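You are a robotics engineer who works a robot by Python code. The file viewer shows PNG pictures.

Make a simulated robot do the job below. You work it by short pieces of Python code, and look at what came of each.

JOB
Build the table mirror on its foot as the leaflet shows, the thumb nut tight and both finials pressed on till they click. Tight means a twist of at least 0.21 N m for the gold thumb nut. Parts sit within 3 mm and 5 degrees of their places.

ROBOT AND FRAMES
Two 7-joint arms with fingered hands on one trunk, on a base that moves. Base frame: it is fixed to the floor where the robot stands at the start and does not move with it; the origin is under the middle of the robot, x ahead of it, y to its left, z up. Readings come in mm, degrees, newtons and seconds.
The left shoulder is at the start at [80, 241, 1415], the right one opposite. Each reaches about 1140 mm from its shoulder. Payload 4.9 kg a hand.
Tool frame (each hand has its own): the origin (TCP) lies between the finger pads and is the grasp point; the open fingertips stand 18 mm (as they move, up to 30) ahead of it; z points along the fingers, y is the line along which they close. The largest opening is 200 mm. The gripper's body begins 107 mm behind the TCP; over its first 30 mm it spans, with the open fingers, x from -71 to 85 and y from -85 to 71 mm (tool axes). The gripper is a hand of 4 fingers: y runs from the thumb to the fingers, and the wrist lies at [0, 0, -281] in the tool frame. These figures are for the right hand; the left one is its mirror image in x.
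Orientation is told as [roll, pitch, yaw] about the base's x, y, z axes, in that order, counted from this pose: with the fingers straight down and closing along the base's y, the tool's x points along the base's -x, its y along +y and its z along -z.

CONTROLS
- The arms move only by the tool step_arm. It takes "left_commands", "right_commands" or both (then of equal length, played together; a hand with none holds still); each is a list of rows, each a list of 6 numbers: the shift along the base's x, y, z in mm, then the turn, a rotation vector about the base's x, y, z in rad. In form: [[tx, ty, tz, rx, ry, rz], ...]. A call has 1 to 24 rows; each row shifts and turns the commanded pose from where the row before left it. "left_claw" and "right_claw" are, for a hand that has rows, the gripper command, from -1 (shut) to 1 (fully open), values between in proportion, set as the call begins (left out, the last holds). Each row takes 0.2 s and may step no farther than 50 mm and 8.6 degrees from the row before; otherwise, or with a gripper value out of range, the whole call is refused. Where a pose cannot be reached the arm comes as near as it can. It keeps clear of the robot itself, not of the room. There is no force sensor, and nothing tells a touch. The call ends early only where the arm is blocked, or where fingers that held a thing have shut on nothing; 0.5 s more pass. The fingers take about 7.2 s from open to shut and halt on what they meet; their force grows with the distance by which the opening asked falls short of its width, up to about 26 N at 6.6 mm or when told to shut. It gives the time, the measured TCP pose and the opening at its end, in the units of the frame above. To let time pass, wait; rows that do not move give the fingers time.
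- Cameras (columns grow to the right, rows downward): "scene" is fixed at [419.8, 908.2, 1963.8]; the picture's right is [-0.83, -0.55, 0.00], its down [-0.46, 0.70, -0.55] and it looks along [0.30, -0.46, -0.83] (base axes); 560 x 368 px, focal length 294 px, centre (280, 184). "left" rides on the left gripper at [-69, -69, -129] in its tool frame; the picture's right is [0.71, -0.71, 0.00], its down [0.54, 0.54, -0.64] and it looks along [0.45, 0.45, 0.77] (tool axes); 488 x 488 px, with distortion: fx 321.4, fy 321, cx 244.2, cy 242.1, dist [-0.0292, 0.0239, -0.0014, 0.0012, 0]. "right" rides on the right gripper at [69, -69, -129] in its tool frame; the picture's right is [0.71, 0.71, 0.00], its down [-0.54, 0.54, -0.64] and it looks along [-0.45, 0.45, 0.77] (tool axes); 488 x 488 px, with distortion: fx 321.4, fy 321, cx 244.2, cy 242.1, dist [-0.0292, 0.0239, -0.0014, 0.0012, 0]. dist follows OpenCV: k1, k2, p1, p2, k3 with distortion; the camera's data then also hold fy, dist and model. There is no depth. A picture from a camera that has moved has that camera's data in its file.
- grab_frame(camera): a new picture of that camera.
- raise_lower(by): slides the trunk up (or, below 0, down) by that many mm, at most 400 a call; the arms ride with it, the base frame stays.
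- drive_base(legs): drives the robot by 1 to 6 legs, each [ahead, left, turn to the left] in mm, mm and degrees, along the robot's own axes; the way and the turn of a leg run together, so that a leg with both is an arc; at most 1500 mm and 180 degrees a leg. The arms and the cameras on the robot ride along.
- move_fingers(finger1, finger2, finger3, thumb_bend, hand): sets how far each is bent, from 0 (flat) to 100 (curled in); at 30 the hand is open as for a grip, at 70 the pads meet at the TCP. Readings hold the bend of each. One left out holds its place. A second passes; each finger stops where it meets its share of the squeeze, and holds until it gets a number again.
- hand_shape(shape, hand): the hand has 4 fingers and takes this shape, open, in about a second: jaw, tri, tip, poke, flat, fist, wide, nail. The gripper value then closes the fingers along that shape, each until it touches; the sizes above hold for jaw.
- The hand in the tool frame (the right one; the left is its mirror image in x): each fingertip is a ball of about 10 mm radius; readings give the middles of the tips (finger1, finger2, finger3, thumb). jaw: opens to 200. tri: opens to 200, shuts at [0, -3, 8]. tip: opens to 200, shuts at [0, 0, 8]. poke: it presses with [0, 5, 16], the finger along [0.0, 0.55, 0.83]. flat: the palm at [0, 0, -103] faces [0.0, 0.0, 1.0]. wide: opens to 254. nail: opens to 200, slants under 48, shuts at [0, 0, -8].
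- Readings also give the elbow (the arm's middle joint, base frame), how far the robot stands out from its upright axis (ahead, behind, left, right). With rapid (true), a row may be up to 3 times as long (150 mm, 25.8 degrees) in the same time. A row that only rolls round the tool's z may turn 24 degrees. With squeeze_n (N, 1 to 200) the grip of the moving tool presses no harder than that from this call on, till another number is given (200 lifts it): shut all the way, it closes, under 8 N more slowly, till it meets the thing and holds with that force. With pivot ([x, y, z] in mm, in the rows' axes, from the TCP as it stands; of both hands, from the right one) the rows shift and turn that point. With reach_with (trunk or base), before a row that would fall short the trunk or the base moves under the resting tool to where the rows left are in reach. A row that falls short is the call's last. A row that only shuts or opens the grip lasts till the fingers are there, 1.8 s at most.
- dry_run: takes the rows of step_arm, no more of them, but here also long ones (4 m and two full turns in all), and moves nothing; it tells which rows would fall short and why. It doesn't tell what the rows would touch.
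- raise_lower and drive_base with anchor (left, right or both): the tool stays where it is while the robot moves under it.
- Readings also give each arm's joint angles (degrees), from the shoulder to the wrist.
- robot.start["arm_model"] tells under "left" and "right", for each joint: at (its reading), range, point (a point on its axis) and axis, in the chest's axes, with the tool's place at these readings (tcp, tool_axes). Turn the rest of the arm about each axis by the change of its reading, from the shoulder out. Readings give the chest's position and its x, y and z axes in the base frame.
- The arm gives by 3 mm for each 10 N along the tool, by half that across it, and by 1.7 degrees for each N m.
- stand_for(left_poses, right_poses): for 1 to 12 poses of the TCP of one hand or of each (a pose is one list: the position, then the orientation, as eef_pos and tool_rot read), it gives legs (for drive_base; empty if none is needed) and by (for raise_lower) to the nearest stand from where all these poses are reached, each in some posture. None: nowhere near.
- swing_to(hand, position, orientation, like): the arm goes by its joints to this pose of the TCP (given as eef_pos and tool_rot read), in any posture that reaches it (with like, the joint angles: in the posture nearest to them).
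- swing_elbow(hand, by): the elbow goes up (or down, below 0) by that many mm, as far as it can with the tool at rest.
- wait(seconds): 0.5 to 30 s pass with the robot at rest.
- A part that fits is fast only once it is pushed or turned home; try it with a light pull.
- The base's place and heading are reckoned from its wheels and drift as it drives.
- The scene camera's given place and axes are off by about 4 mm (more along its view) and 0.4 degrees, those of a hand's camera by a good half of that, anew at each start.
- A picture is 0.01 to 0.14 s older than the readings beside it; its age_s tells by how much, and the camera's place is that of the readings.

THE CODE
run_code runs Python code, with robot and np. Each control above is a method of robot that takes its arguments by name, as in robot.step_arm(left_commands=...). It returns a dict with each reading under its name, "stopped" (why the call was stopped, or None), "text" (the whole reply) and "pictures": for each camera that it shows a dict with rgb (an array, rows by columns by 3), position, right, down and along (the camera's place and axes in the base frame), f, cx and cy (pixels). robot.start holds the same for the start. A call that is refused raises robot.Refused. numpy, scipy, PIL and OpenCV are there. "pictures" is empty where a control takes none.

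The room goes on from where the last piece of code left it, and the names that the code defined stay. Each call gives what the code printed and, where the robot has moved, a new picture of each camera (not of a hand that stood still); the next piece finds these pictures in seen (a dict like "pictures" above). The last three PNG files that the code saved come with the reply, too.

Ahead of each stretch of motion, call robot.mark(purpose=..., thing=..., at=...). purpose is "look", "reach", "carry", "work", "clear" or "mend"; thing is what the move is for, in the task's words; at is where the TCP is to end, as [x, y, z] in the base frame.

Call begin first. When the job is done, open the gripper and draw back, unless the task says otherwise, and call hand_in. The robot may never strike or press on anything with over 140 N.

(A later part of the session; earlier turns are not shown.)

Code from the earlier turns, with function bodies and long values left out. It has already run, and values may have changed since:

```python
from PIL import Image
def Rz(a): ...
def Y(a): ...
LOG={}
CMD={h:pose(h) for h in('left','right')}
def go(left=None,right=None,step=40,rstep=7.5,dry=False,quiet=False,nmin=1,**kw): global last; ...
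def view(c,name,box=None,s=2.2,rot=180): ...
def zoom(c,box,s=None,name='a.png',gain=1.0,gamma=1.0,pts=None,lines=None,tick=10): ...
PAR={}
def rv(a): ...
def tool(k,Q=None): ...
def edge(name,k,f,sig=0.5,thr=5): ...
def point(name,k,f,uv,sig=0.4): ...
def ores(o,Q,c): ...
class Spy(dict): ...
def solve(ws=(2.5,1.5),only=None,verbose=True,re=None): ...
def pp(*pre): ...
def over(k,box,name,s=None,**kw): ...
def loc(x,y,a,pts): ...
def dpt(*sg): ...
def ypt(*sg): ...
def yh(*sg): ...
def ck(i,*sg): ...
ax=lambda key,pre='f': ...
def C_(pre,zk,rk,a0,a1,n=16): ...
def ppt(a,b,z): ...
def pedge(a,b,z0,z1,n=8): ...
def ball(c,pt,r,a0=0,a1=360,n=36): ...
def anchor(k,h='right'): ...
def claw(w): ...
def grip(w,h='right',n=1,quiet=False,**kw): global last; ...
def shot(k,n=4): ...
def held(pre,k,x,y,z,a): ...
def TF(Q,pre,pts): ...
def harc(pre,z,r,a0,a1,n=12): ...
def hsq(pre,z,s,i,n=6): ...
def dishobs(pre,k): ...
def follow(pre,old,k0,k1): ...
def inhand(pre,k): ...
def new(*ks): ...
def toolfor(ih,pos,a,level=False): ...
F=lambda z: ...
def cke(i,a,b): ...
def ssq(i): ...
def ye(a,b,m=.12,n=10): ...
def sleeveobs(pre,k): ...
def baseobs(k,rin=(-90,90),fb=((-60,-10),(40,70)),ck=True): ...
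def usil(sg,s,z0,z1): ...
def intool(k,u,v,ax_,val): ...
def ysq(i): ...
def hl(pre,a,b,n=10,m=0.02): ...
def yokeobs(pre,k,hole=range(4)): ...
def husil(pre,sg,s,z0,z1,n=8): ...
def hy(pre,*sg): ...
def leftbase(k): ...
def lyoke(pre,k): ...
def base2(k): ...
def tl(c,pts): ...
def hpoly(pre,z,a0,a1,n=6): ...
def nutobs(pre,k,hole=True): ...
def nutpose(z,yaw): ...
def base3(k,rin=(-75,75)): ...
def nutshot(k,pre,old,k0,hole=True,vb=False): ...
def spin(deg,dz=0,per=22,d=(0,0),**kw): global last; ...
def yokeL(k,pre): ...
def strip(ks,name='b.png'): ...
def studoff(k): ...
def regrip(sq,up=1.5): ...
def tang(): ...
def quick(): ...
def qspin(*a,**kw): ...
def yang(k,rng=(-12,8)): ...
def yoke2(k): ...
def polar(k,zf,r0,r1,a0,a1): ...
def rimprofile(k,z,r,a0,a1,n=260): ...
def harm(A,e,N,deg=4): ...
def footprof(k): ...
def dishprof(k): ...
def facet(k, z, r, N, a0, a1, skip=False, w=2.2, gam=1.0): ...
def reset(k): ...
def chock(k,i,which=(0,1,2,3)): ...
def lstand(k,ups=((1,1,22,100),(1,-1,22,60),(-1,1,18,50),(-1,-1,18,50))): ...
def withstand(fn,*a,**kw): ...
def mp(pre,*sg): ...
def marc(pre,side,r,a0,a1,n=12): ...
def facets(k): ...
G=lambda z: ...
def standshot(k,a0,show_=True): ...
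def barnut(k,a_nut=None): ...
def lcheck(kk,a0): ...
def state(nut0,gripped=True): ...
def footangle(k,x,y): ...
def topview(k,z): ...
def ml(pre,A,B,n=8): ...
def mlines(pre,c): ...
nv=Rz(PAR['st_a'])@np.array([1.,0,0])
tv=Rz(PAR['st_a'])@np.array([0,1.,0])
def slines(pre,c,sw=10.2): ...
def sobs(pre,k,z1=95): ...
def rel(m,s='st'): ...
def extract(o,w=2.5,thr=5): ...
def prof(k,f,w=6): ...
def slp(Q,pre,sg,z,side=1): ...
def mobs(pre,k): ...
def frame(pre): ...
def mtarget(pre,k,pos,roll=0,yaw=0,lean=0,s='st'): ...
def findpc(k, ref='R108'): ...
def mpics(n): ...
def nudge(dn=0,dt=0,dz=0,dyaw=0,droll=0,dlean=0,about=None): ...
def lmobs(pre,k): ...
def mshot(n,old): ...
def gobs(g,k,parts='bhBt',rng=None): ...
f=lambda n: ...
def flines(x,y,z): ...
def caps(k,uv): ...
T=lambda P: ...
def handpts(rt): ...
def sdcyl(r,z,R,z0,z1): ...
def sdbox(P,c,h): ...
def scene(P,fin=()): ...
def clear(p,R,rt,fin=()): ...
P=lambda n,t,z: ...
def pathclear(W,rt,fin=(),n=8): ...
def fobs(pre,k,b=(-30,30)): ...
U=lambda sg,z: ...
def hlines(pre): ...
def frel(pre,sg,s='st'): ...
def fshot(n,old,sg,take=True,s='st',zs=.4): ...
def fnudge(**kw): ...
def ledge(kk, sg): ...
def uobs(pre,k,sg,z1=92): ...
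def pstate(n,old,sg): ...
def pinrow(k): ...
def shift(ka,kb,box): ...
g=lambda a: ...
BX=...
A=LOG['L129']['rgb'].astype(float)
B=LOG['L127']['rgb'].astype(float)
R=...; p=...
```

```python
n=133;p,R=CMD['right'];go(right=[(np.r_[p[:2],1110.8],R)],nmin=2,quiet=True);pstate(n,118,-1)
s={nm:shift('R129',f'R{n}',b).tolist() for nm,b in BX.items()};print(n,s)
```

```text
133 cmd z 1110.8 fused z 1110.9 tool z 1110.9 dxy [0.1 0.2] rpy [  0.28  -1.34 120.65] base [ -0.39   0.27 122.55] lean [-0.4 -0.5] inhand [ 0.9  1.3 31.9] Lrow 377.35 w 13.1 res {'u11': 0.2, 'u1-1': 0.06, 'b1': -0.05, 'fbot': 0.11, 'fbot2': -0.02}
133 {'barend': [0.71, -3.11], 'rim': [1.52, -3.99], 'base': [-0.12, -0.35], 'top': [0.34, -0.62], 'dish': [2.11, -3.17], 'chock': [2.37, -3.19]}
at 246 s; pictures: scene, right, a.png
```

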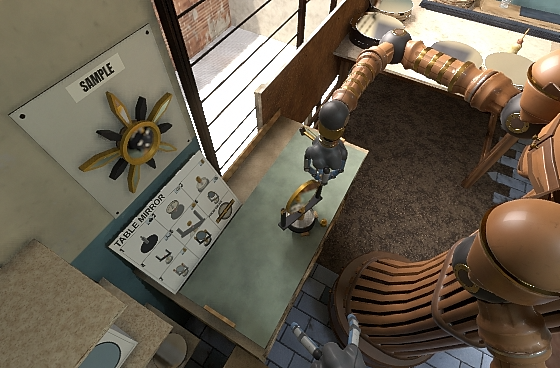

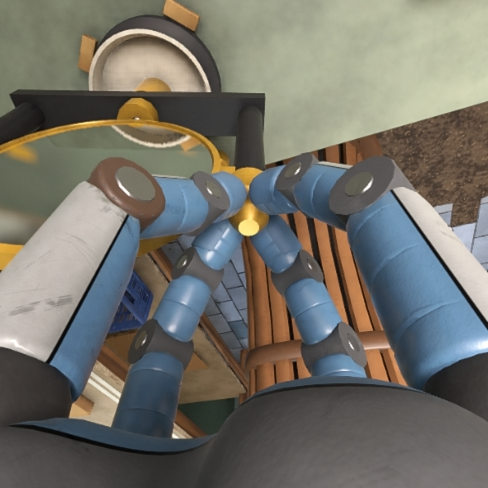

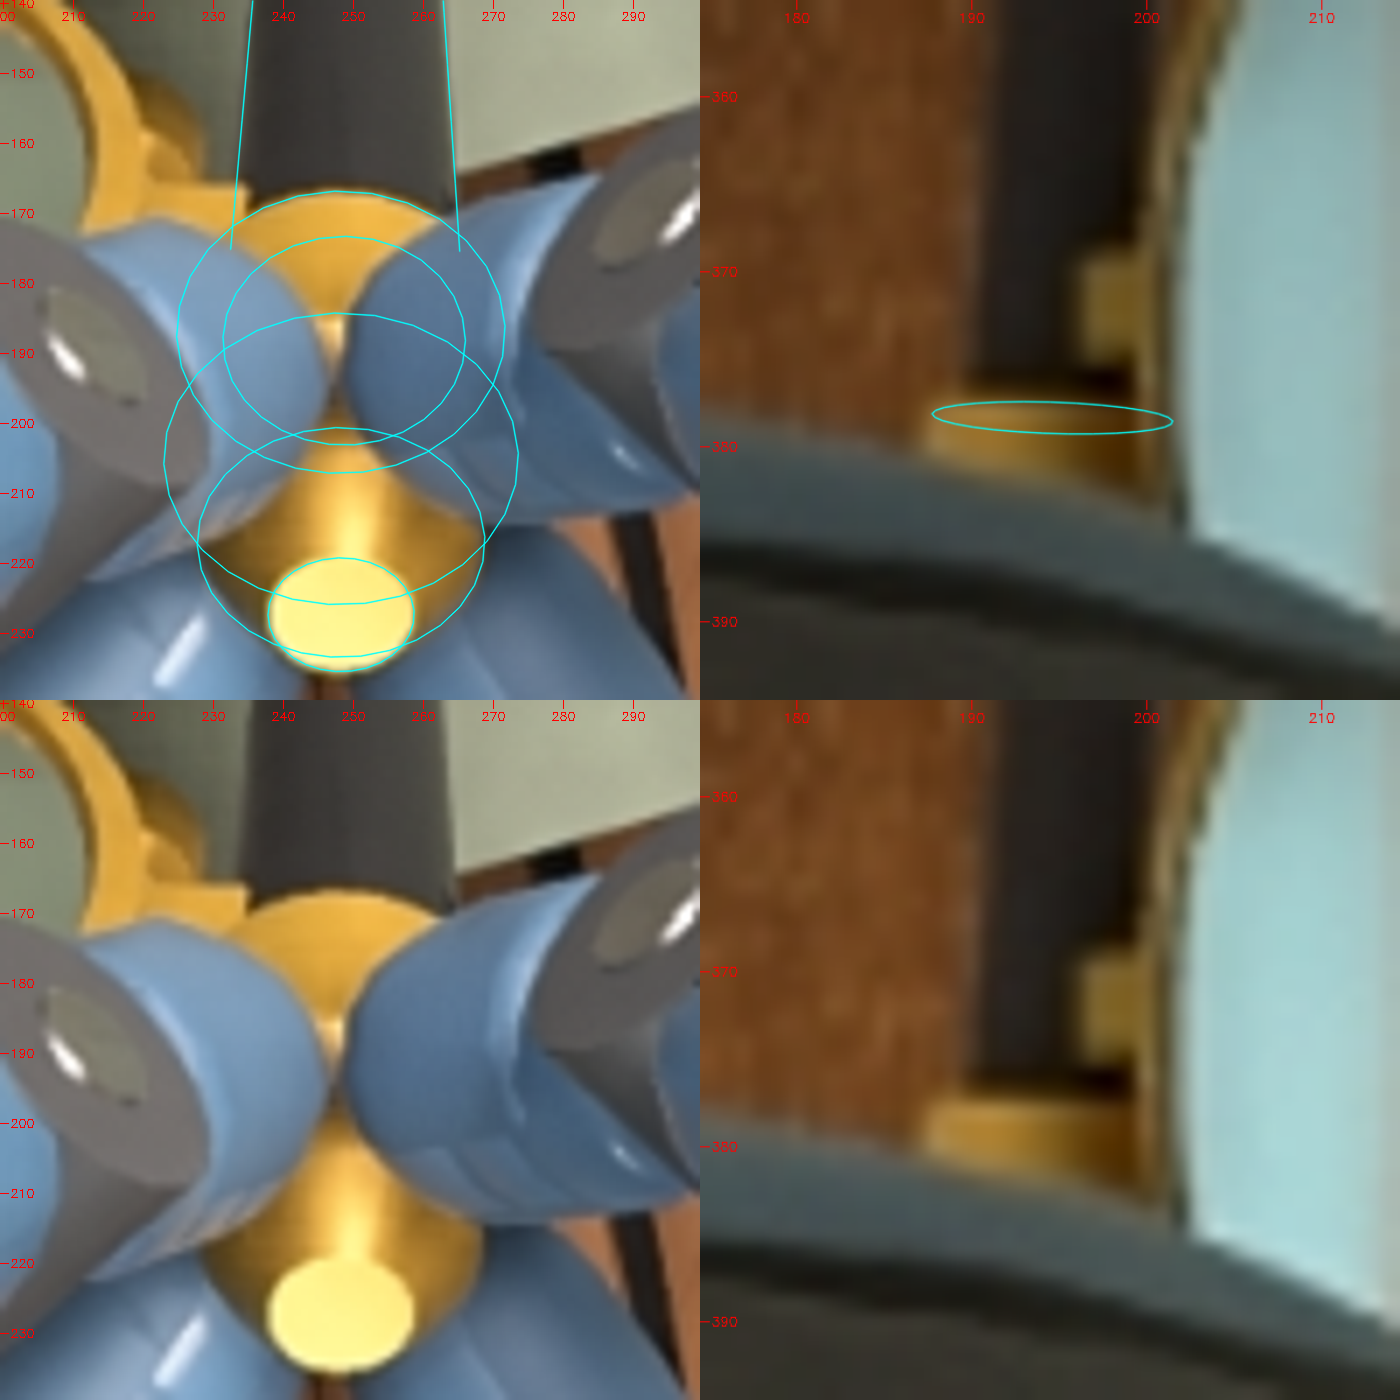

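```python
p,R=CMD['right'];go(right=[(np.r_[p[:2],1118.5],R),(np.r_[p[:2],1118.4],R),(np.r_[p[:2],1113.4],R)],step=2.7,quiet=True);pstate(134,118,-1)
```

```text
134 cmd z 1113.4 fused z 1114.0 tool z 1113.9 dxy [ 0.7 -0.7] rpy [  0.29  -1.37 120.69] base [  0.45  -0.29 125.55] lean [-0.3 -0.6] inhand [ 0.8  1.3 31.9] Lrow 378.7 w 13.1 res {'u11': 0.23, 'u1-1': 0.07, 'b1': -0.08, 'fbot': 0.09, 'fbot2': -0.04}
at 248 s; pictures: scene, right, a.png
```

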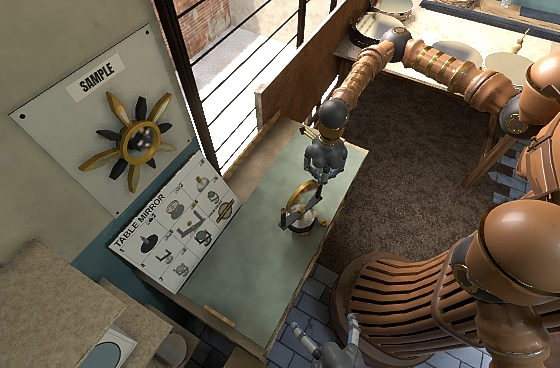

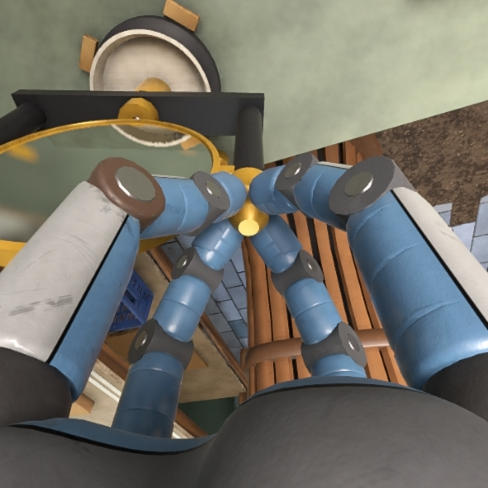

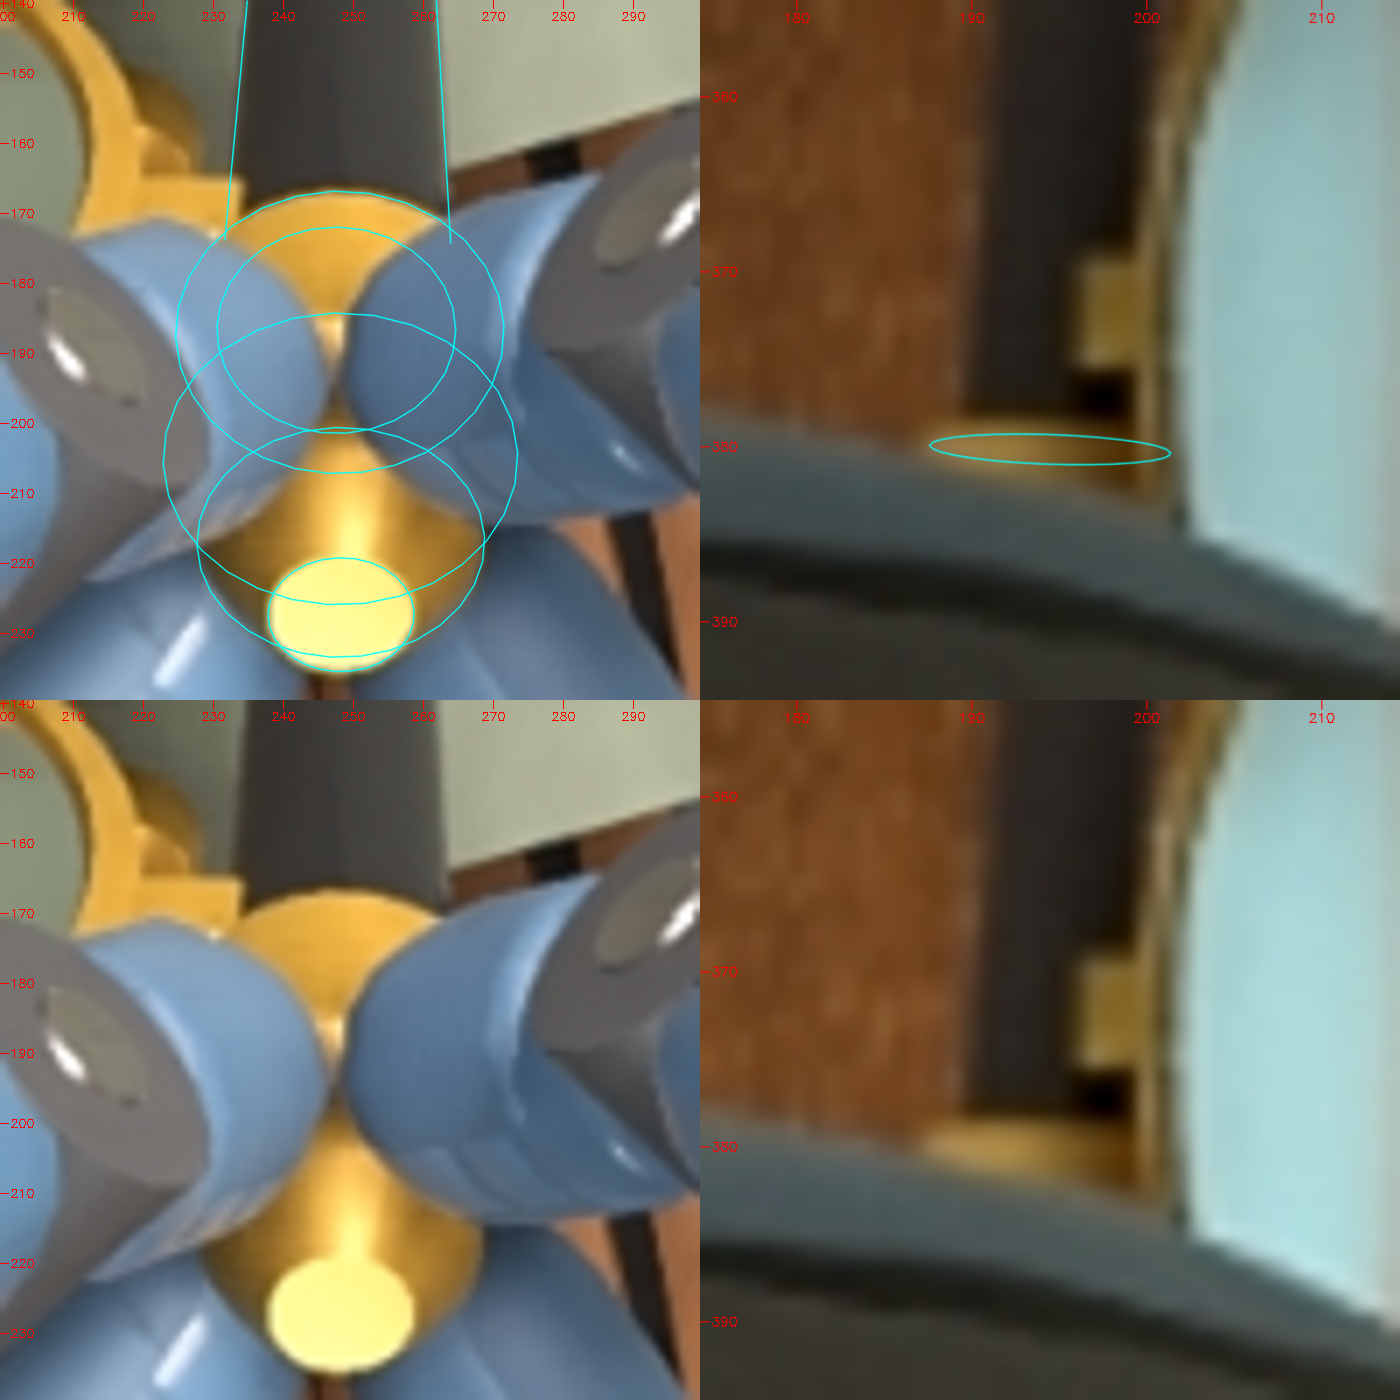

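```python
p1,R1_=fnudge(dn=-.15,dt=.25,dz=-.3)
go(right=[(p1,R1_),(p1-[0,0,1.5],R1_),(p1-[0,0,4],R1_),(np.r_[p1[:2],1106.0],R1_)],quiet=True);pstate(135,118,-1)
if tool('R135')[0][2]<1108.3:
    go(right=[(np.r_[p1[:2],1093.5],R1_),(np.r_[p1[:2],1093.3],R1_)],step=2.6,quiet=True);pstate(136,118,-1)
    for n in(135,136): print(n,{nm:shift('R129',f'R{n}',b).tolist() for nm,b in BX.items()})
```

```text
135 cmd z 1106.0 fused z 1107.1 tool z 1107.2 dxy [ 0.8 -0.2] rpy [  0.45  -1.28 120.65] base [  0.4    0.04 118.81] lean [-0.7 -0. ] inhand [ 1.1  1.3 31.8] Lrow 374.8 w 13.1 res {'u11': 0.21, 'u1-1': 0.05, 'b1': -0.07, 'fbot': 0.1, 'fbot2': -0.04}
136 cmd z 1093.3 fused z 1106.6 tool z 1106.3 dxy [ 0.5 -0.5] rpy [  0.23  -1.07 120.63] base [  0.2   -0.15 118.24] lean [-0.7 -0.2] inhand [ 0.9  1.4 31.6] Lrow 374.65 w 13.2 res {'u11': 0.27, 'u1-1': 0.05, 'b1': -0.0, 'fbot': 0.1, 'fbot2': -0.08}
135 {'barend': [0.42, -1.23], 'rim': [-0.28, -1.6], 'base': [0.23, -0.39], 'top': [0.27, -0.46], 'dish': [0.31, -1.76], 'chock': [0.21, -1.78]}
136 {'barend': [-0.04, -0.09], 'rim': [-0.41, -0.27], 'base': [0.12, 0.08], 'top': [0.29, 0.03], 'dish': [-0.14, -0.47], 'chock': [-0.22, -0.46]}
at 250 s; pictures: scene, right, a.png
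```

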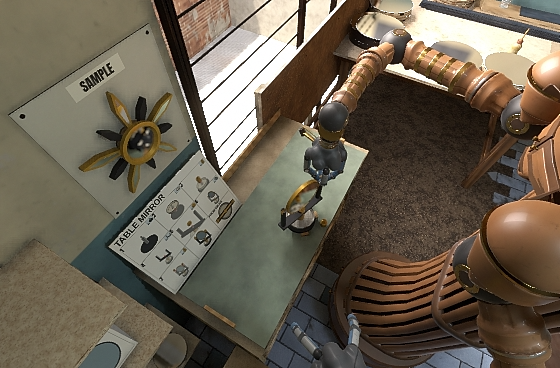

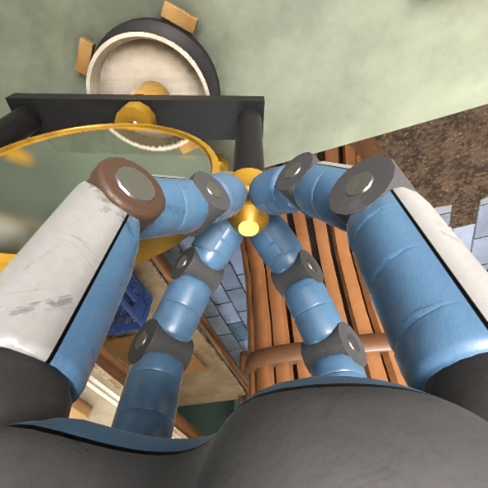

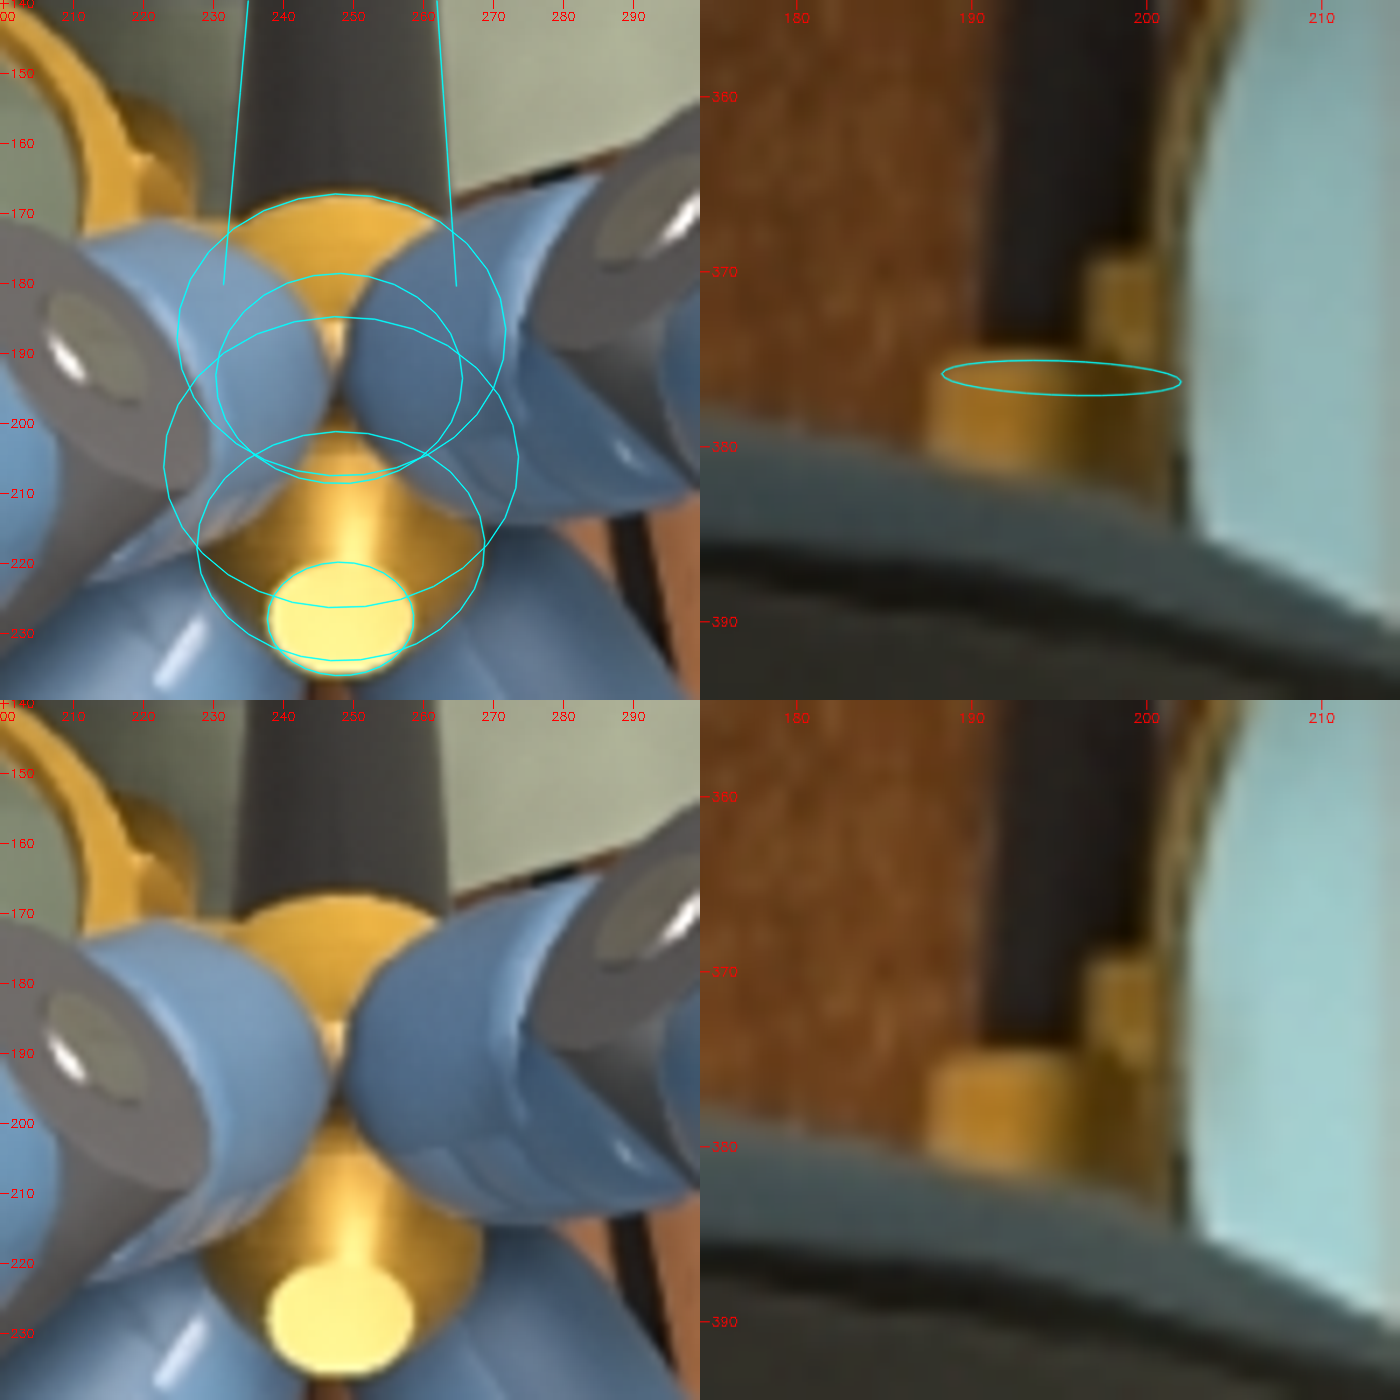

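```python
p,R=CMD['right'];go(right=[(np.r_[p[:2],1105.0],R),(np.r_[p[:2],1107.0],R),(np.r_[p[:2],1108.1],R),(np.r_[p[:2],1108.8],R),(np.r_[p[:2],1109.1],R)],step=4,quiet=True);pstate(137,118,-1)
for n in(137,): print(n,{nm:shift('R136',f'R{n}',b).tolist() for nm,b in BX.items()})
```

```text
137 cmd z 1109.1 fused z 1106.8 tool z 1106.9 dxy [ 0.7 -0.3] rpy [  0.37  -1.17 120.64] base [  0.27  -0.19 118.46] lean [-0.9  0.1] inhand [ 1.1  1.5 32. ] Lrow 374.6 w 13.3 res {'u11': 0.24, 'u1-1': 0.1, 'b1': -0.07, 'fbot': 0.06, 'fbot2': -0.07}
137 {'barend': [0.39, -0.71], 'rim': [0.15, -0.73], 'base': [0.32, -0.4], 'top': [0.12, -0.38], 'dish': [0.3, -0.77], 'chock': [0.34, -0.87]}
at 252 s; pictures: scene, a.png
```

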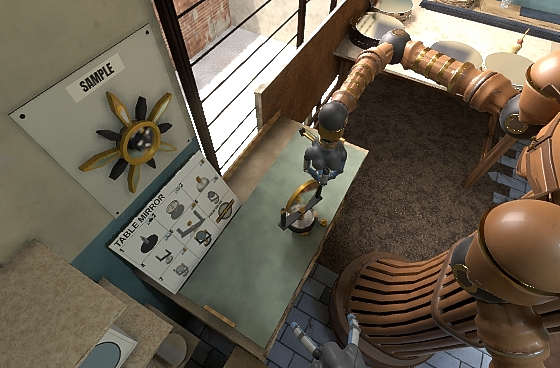

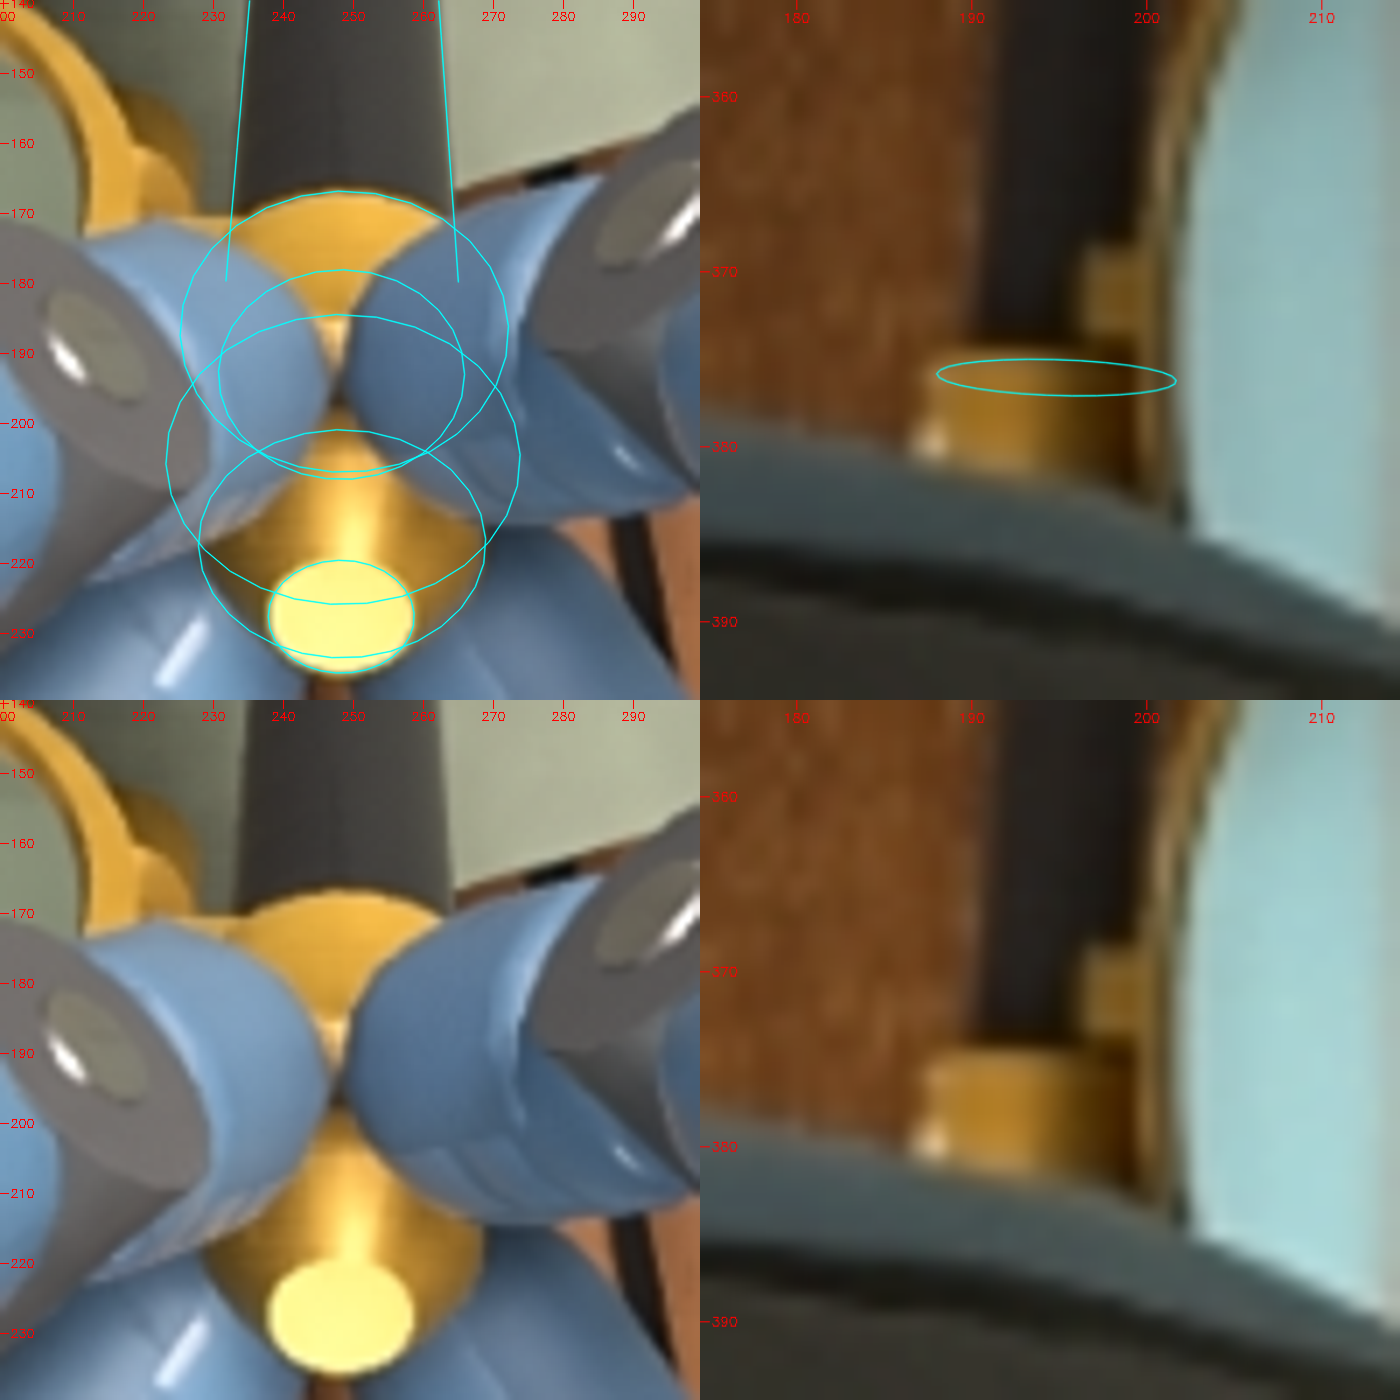

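```python
print('first finial',clear(*tool('R137'),16.3))
def tiltR(tilt,az,yaw): return rv(tilt*np.array([-np.sin(np.radians(az)),np.cos(np.radians(az)),0]))@Y(yaw)
g1=np.array([PAR['g1_x'],PAR['g1_y'],PAR['zt']]);print(g1)
for tilt in(9,10,11,12,14):
    best=[]
    for yaw in range(45,71,5):
        for az in range(165,201,5):
            R=tiltR(tilt,az,yaw);p=g1+[0,0,25]-R@[0,0,8]
            cl_=[clear(p-R@[0,0,s],R,25,(-1,)) for s in(0,12,30)];m=min(min(c_.values()) for c_ in cl_)
            best.append((m,yaw,az,{k:min(c_[k] for c_ in cl_) for k in cl_[0]}))
    best.sort(key=lambda b:-b[0]);print(tilt,best[0])
for y0,y1 in((60,120.2),(60,30.2),(60,-59.8),(-30,-59.8),(-30,120.2)):
    R=Rz(y1-y0)@tiltR(12,180,y0);p=U(1,117.7+24.4)-R@[0,0,8];print(y0,y1,clear(p,R,17)['mirror'])
```

```text
first finial {'foot': 180.2, 'dish': 160.2, 'bar': 119.4, 'nut': 118.2, 'up': 9.2, 'mirror': 0.1, 'chock': 189.6}
[551.32 381.02 892.85]
9 (2.2, 55, 180, {'foot': 10.9, 'dish': 2.2, 'bar': 2.8, 'nut': 34.6, 'up': 6.2, 'mirror': 21.2, 'chock': 13.2, 'fin-1': 22.3})
10 (3.4, 60, 165, {'foot': 11.2, 'dish': 4.0, 'bar': 3.4, 'nut': 41.3, 'up': 10.0, 'mirror': 16.5, 'chock': 13.6, 'fin-1': 26.7})
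11 (4.5, 60, 170, {'foot': 11.6, 'dish': 4.8, 'bar': 4.5, 'nut': 41.8, 'up': 10.3, 'mirror': 18.3, 'chock': 13.9, 'fin-1': 27.9})
12 (5.3, 60, 175, {'foot': 12.1, 'dish': 5.7, 'bar': 5.3, 'nut': 42.3, 'up': 10.5, 'mirror': 20.2, 'chock': 14.2, 'fin-1': 28.9})
14 (7.0, 60, 180, {'foot': 12.7, 'dish': 7.2, 'bar': 7.0, 'nut': 43.1, 'up': 11.4, 'mirror': 23.5, 'chock': 14.7, 'fin-1': 31.7})
60 120.2 0.6
60 30.2 0.6
60 -59.8 2.0
-30 -59.8 0.6
-30 120.2 0.3
at 252 s; pictures: none, as the robot has not moved
```

```python
Rg=tiltR(11,172,60);pg=g1+[0,0,24.8]-Rg@[0,0,8];ax_=-Rg[:,2];print(pg,ax_)
p,R=CMD['right']
W=[(np.r_[p[:2],1122],R),(P(-3,-94,1140),Y(117)),(P(-50,-96,1150),tiltR(3,172,100)),(P(-100,-80,1110),tiltR(7,172,78)),(pg+110*ax_-8*nv,tiltR(10,172,63)),(pg+60*ax_-2*nv,Rg),(pg+36*ax_,Rg),(pg+29*ax_,Rg)]
m=pathclear(W,25,(-1,));go(right=W,step=35,dry=True)
```

```text
[549.81 381.24 925.5 ] [-0.19  0.03  0.98]
[(0.2, 'fin-1'), (1.2, 'fin-1'), (13.7, 'fin-1'), (25.0, 'fin-1'), (27.0, 'fin-1'), (21.4, 'up'), (15.6, 'up'), (14.5, 'up')]
15 every row is in reach
right fingertips at the last pose, as now bent (base frame): [[538.0, 368.0, 946.0], [531.0, 390.0, 944.0], [553.0, 394.0, 947.0], [558.0, 374.0, 950.0]]
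at 252 s; pictures: scene
```

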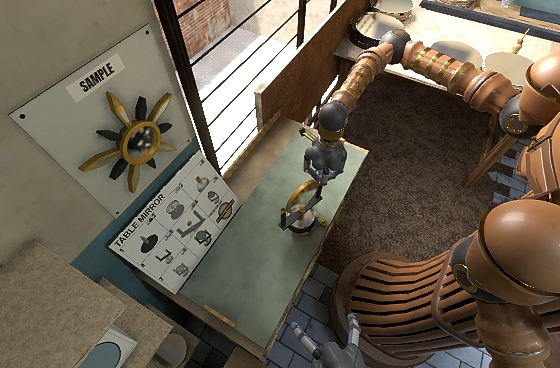

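```python
p,R=CMD['right']
robot.mark(purpose='clear',thing='first finial',at=[float(v) for v in P(-3,-94,1140)])
go(right=[(np.r_[p[:2]+[.3,-.1],1105.6],R)],nmin=2,right_claw=-1,squeeze_n=6,quiet=True);pstate(138,118,-1)
p,R=CMD['right'];go(right=[(p,R),(p+[0,0,.6],R),(p+[0,0,1.2],R)],right_claw=claw(30));c=shot('R139');shot('L139')
for n in(138,139): print(n,{nm:shift('R137',f'R{n}',b).tolist() for nm,b in BX.items()})
zoom(c,(190,130,310,250),8,'b.png',lines=hlines('h37'))
```

```text
138 cmd z 1105.6 fused z 1107.2 tool z 1107.3 dxy [ 0.3 -0.3] rpy [  0.17  -1.25 120.63] base [  0.58  -0.05 118.95] lean [-0.7  0. ] inhand [ 1.3  1.2 31.9] Lrow 374.6 w 12.8 res {'u11': 0.26, 'u1-1': 0.11, 'b1': -0.06, 'fbot': 0.1, 'fbot2': -0.07}
t 254.1 stopped None
right [618.7, 326.8, 1107.3] [0.3, -1.3, 120.6] w 30.8 jaw [64.0, 64.0, 64.0, 64.0] 
   tips [[25.0, -0.1, 7.9], [0.1, 25.3, 8.2], [-24.5, -0.3, 7.5], [0.2, -24.5, 7.9]] 
   q [24.9, 86.3, -90.7, 118.1, 87.2, -90.0, -117.3] elbow [601.0, -93.8, 1380.9] cmd [ 618.71  326.87 1106.8 ] [  0.21  -1.34 120.2 ]
R139 fused [ 618.59  327.7  1107.56] [  0.3   -1.28 120.59]
L139 fused [ 337.08  792.54 1073.4 ] [ 14.62  13.99 177.74]
138 {'barend': [0.43, 0.01], 'rim': [0.4, -0.32], 'base': [0.0, -0.5], 'top': [-0.21, -0.66], 'dish': [0.92, 0.13], 'chock': [1.05, 0.16]}
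139 {'barend': [1.56, -0.97], 'rim': [1.39, -1.35], 'base': [1.31, -1.17], 'top': [1.31, -0.97], 'dish': [1.39, -1.38], 'chock': [1.37, -1.11]}
at 254 s; pictures: scene, right, a.png, b.png
```

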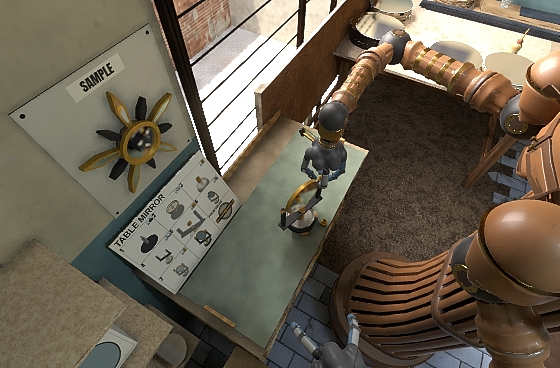

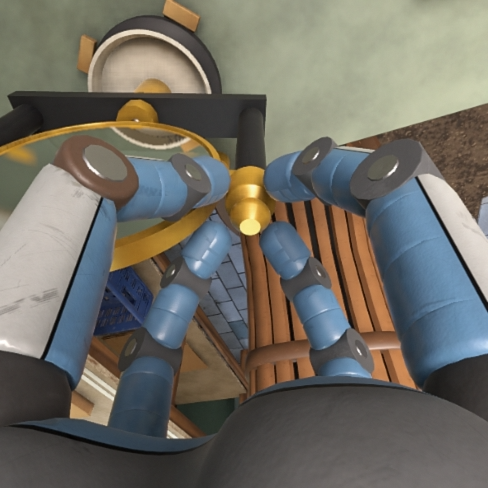

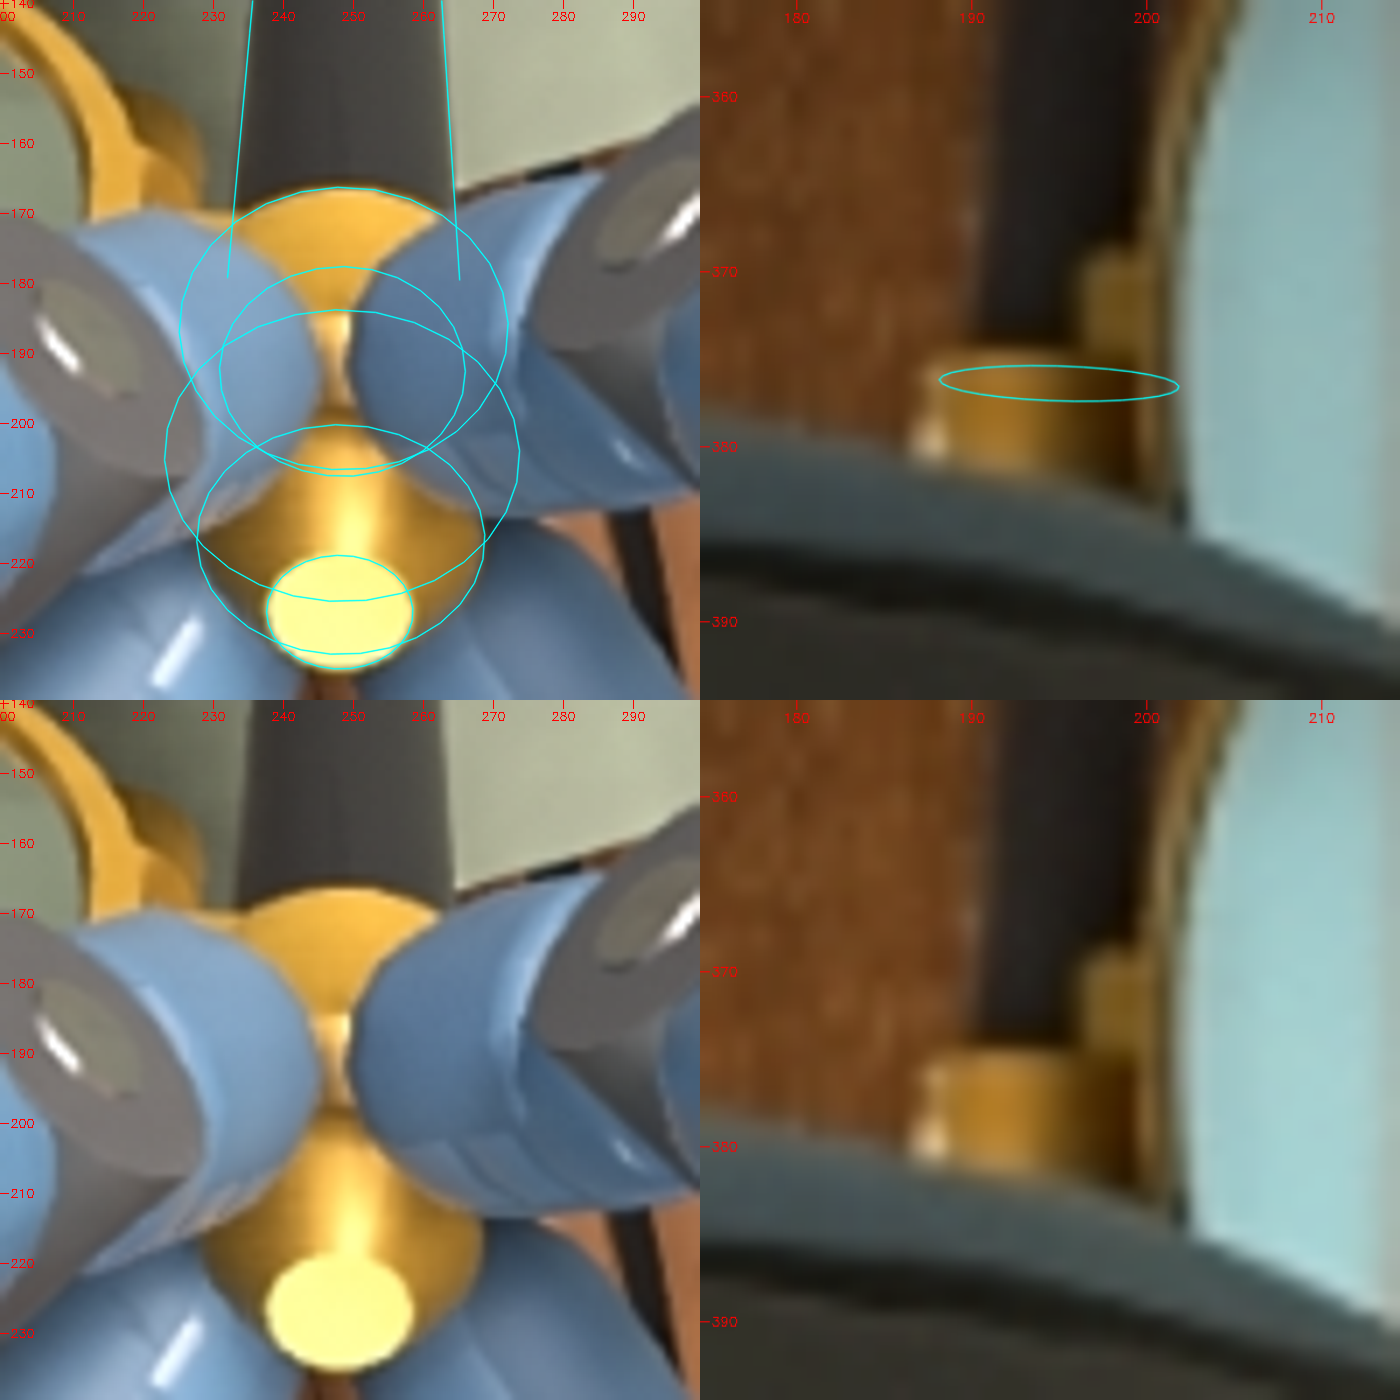

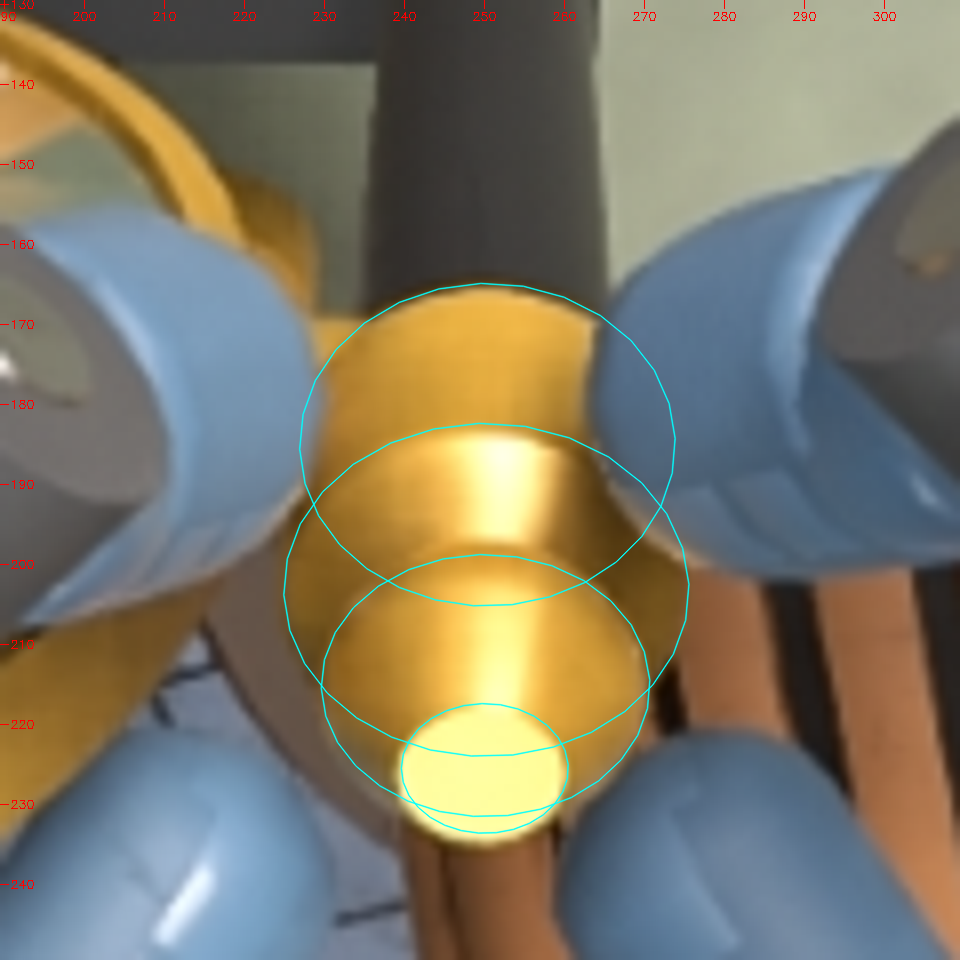

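```python
p,R=CMD['right']
W[0]=(np.r_[(p-1.8*tv)[:2],1120],R)
pathclear(W,25.4,(-1,))
robot.mark(purpose='reach',thing='second finial',at=[float(v) for v in pg])
go(right=W,step=30,rstep=6)
c=shot('R140');cl=shot('L140');zoom(c,(170,110,320,260),7,'a.png',lines=flines(*g1));view(cl,'b.png',box=(110,250,310,435),s=5)
```

```text
[(0.4, 'fin-1'), (1.9, 'fin-1'), (13.8, 'fin-1'), (24.8, 'fin-1'), (26.7, 'fin-1'), (21.1, 'up'), (15.3, 'up'), (14.2, 'up')]
t 257.7 stopped None
right [542.2, 381.8, 955.0] [-10.3, -4.1, 60.6] w 30.8 jaw [64.0, 64.0, 64.0, 64.0] 
   tips [[25.0, -0.1, 7.9], [0.1, 25.3, 8.2], [-24.5, -0.3, 7.5], [0.2, -24.5, 7.9]] 
   q [12.8, 77.7, -108.5, 122.4, 60.0, -87.2, -36.1] elbow [614.0, -3.5, 1307.5] cmd [544.33 382.01 953.97] [-10.22  -4.1   60.37]
R140 fused [542.14 382.78 955.06] [-10.22  -4.09  60.62]
L140 fused [ 337.08  792.35 1073.4 ] [ 14.62  13.99 177.74]
at 258 s; pictures: scene, right, a.png, b.png
```

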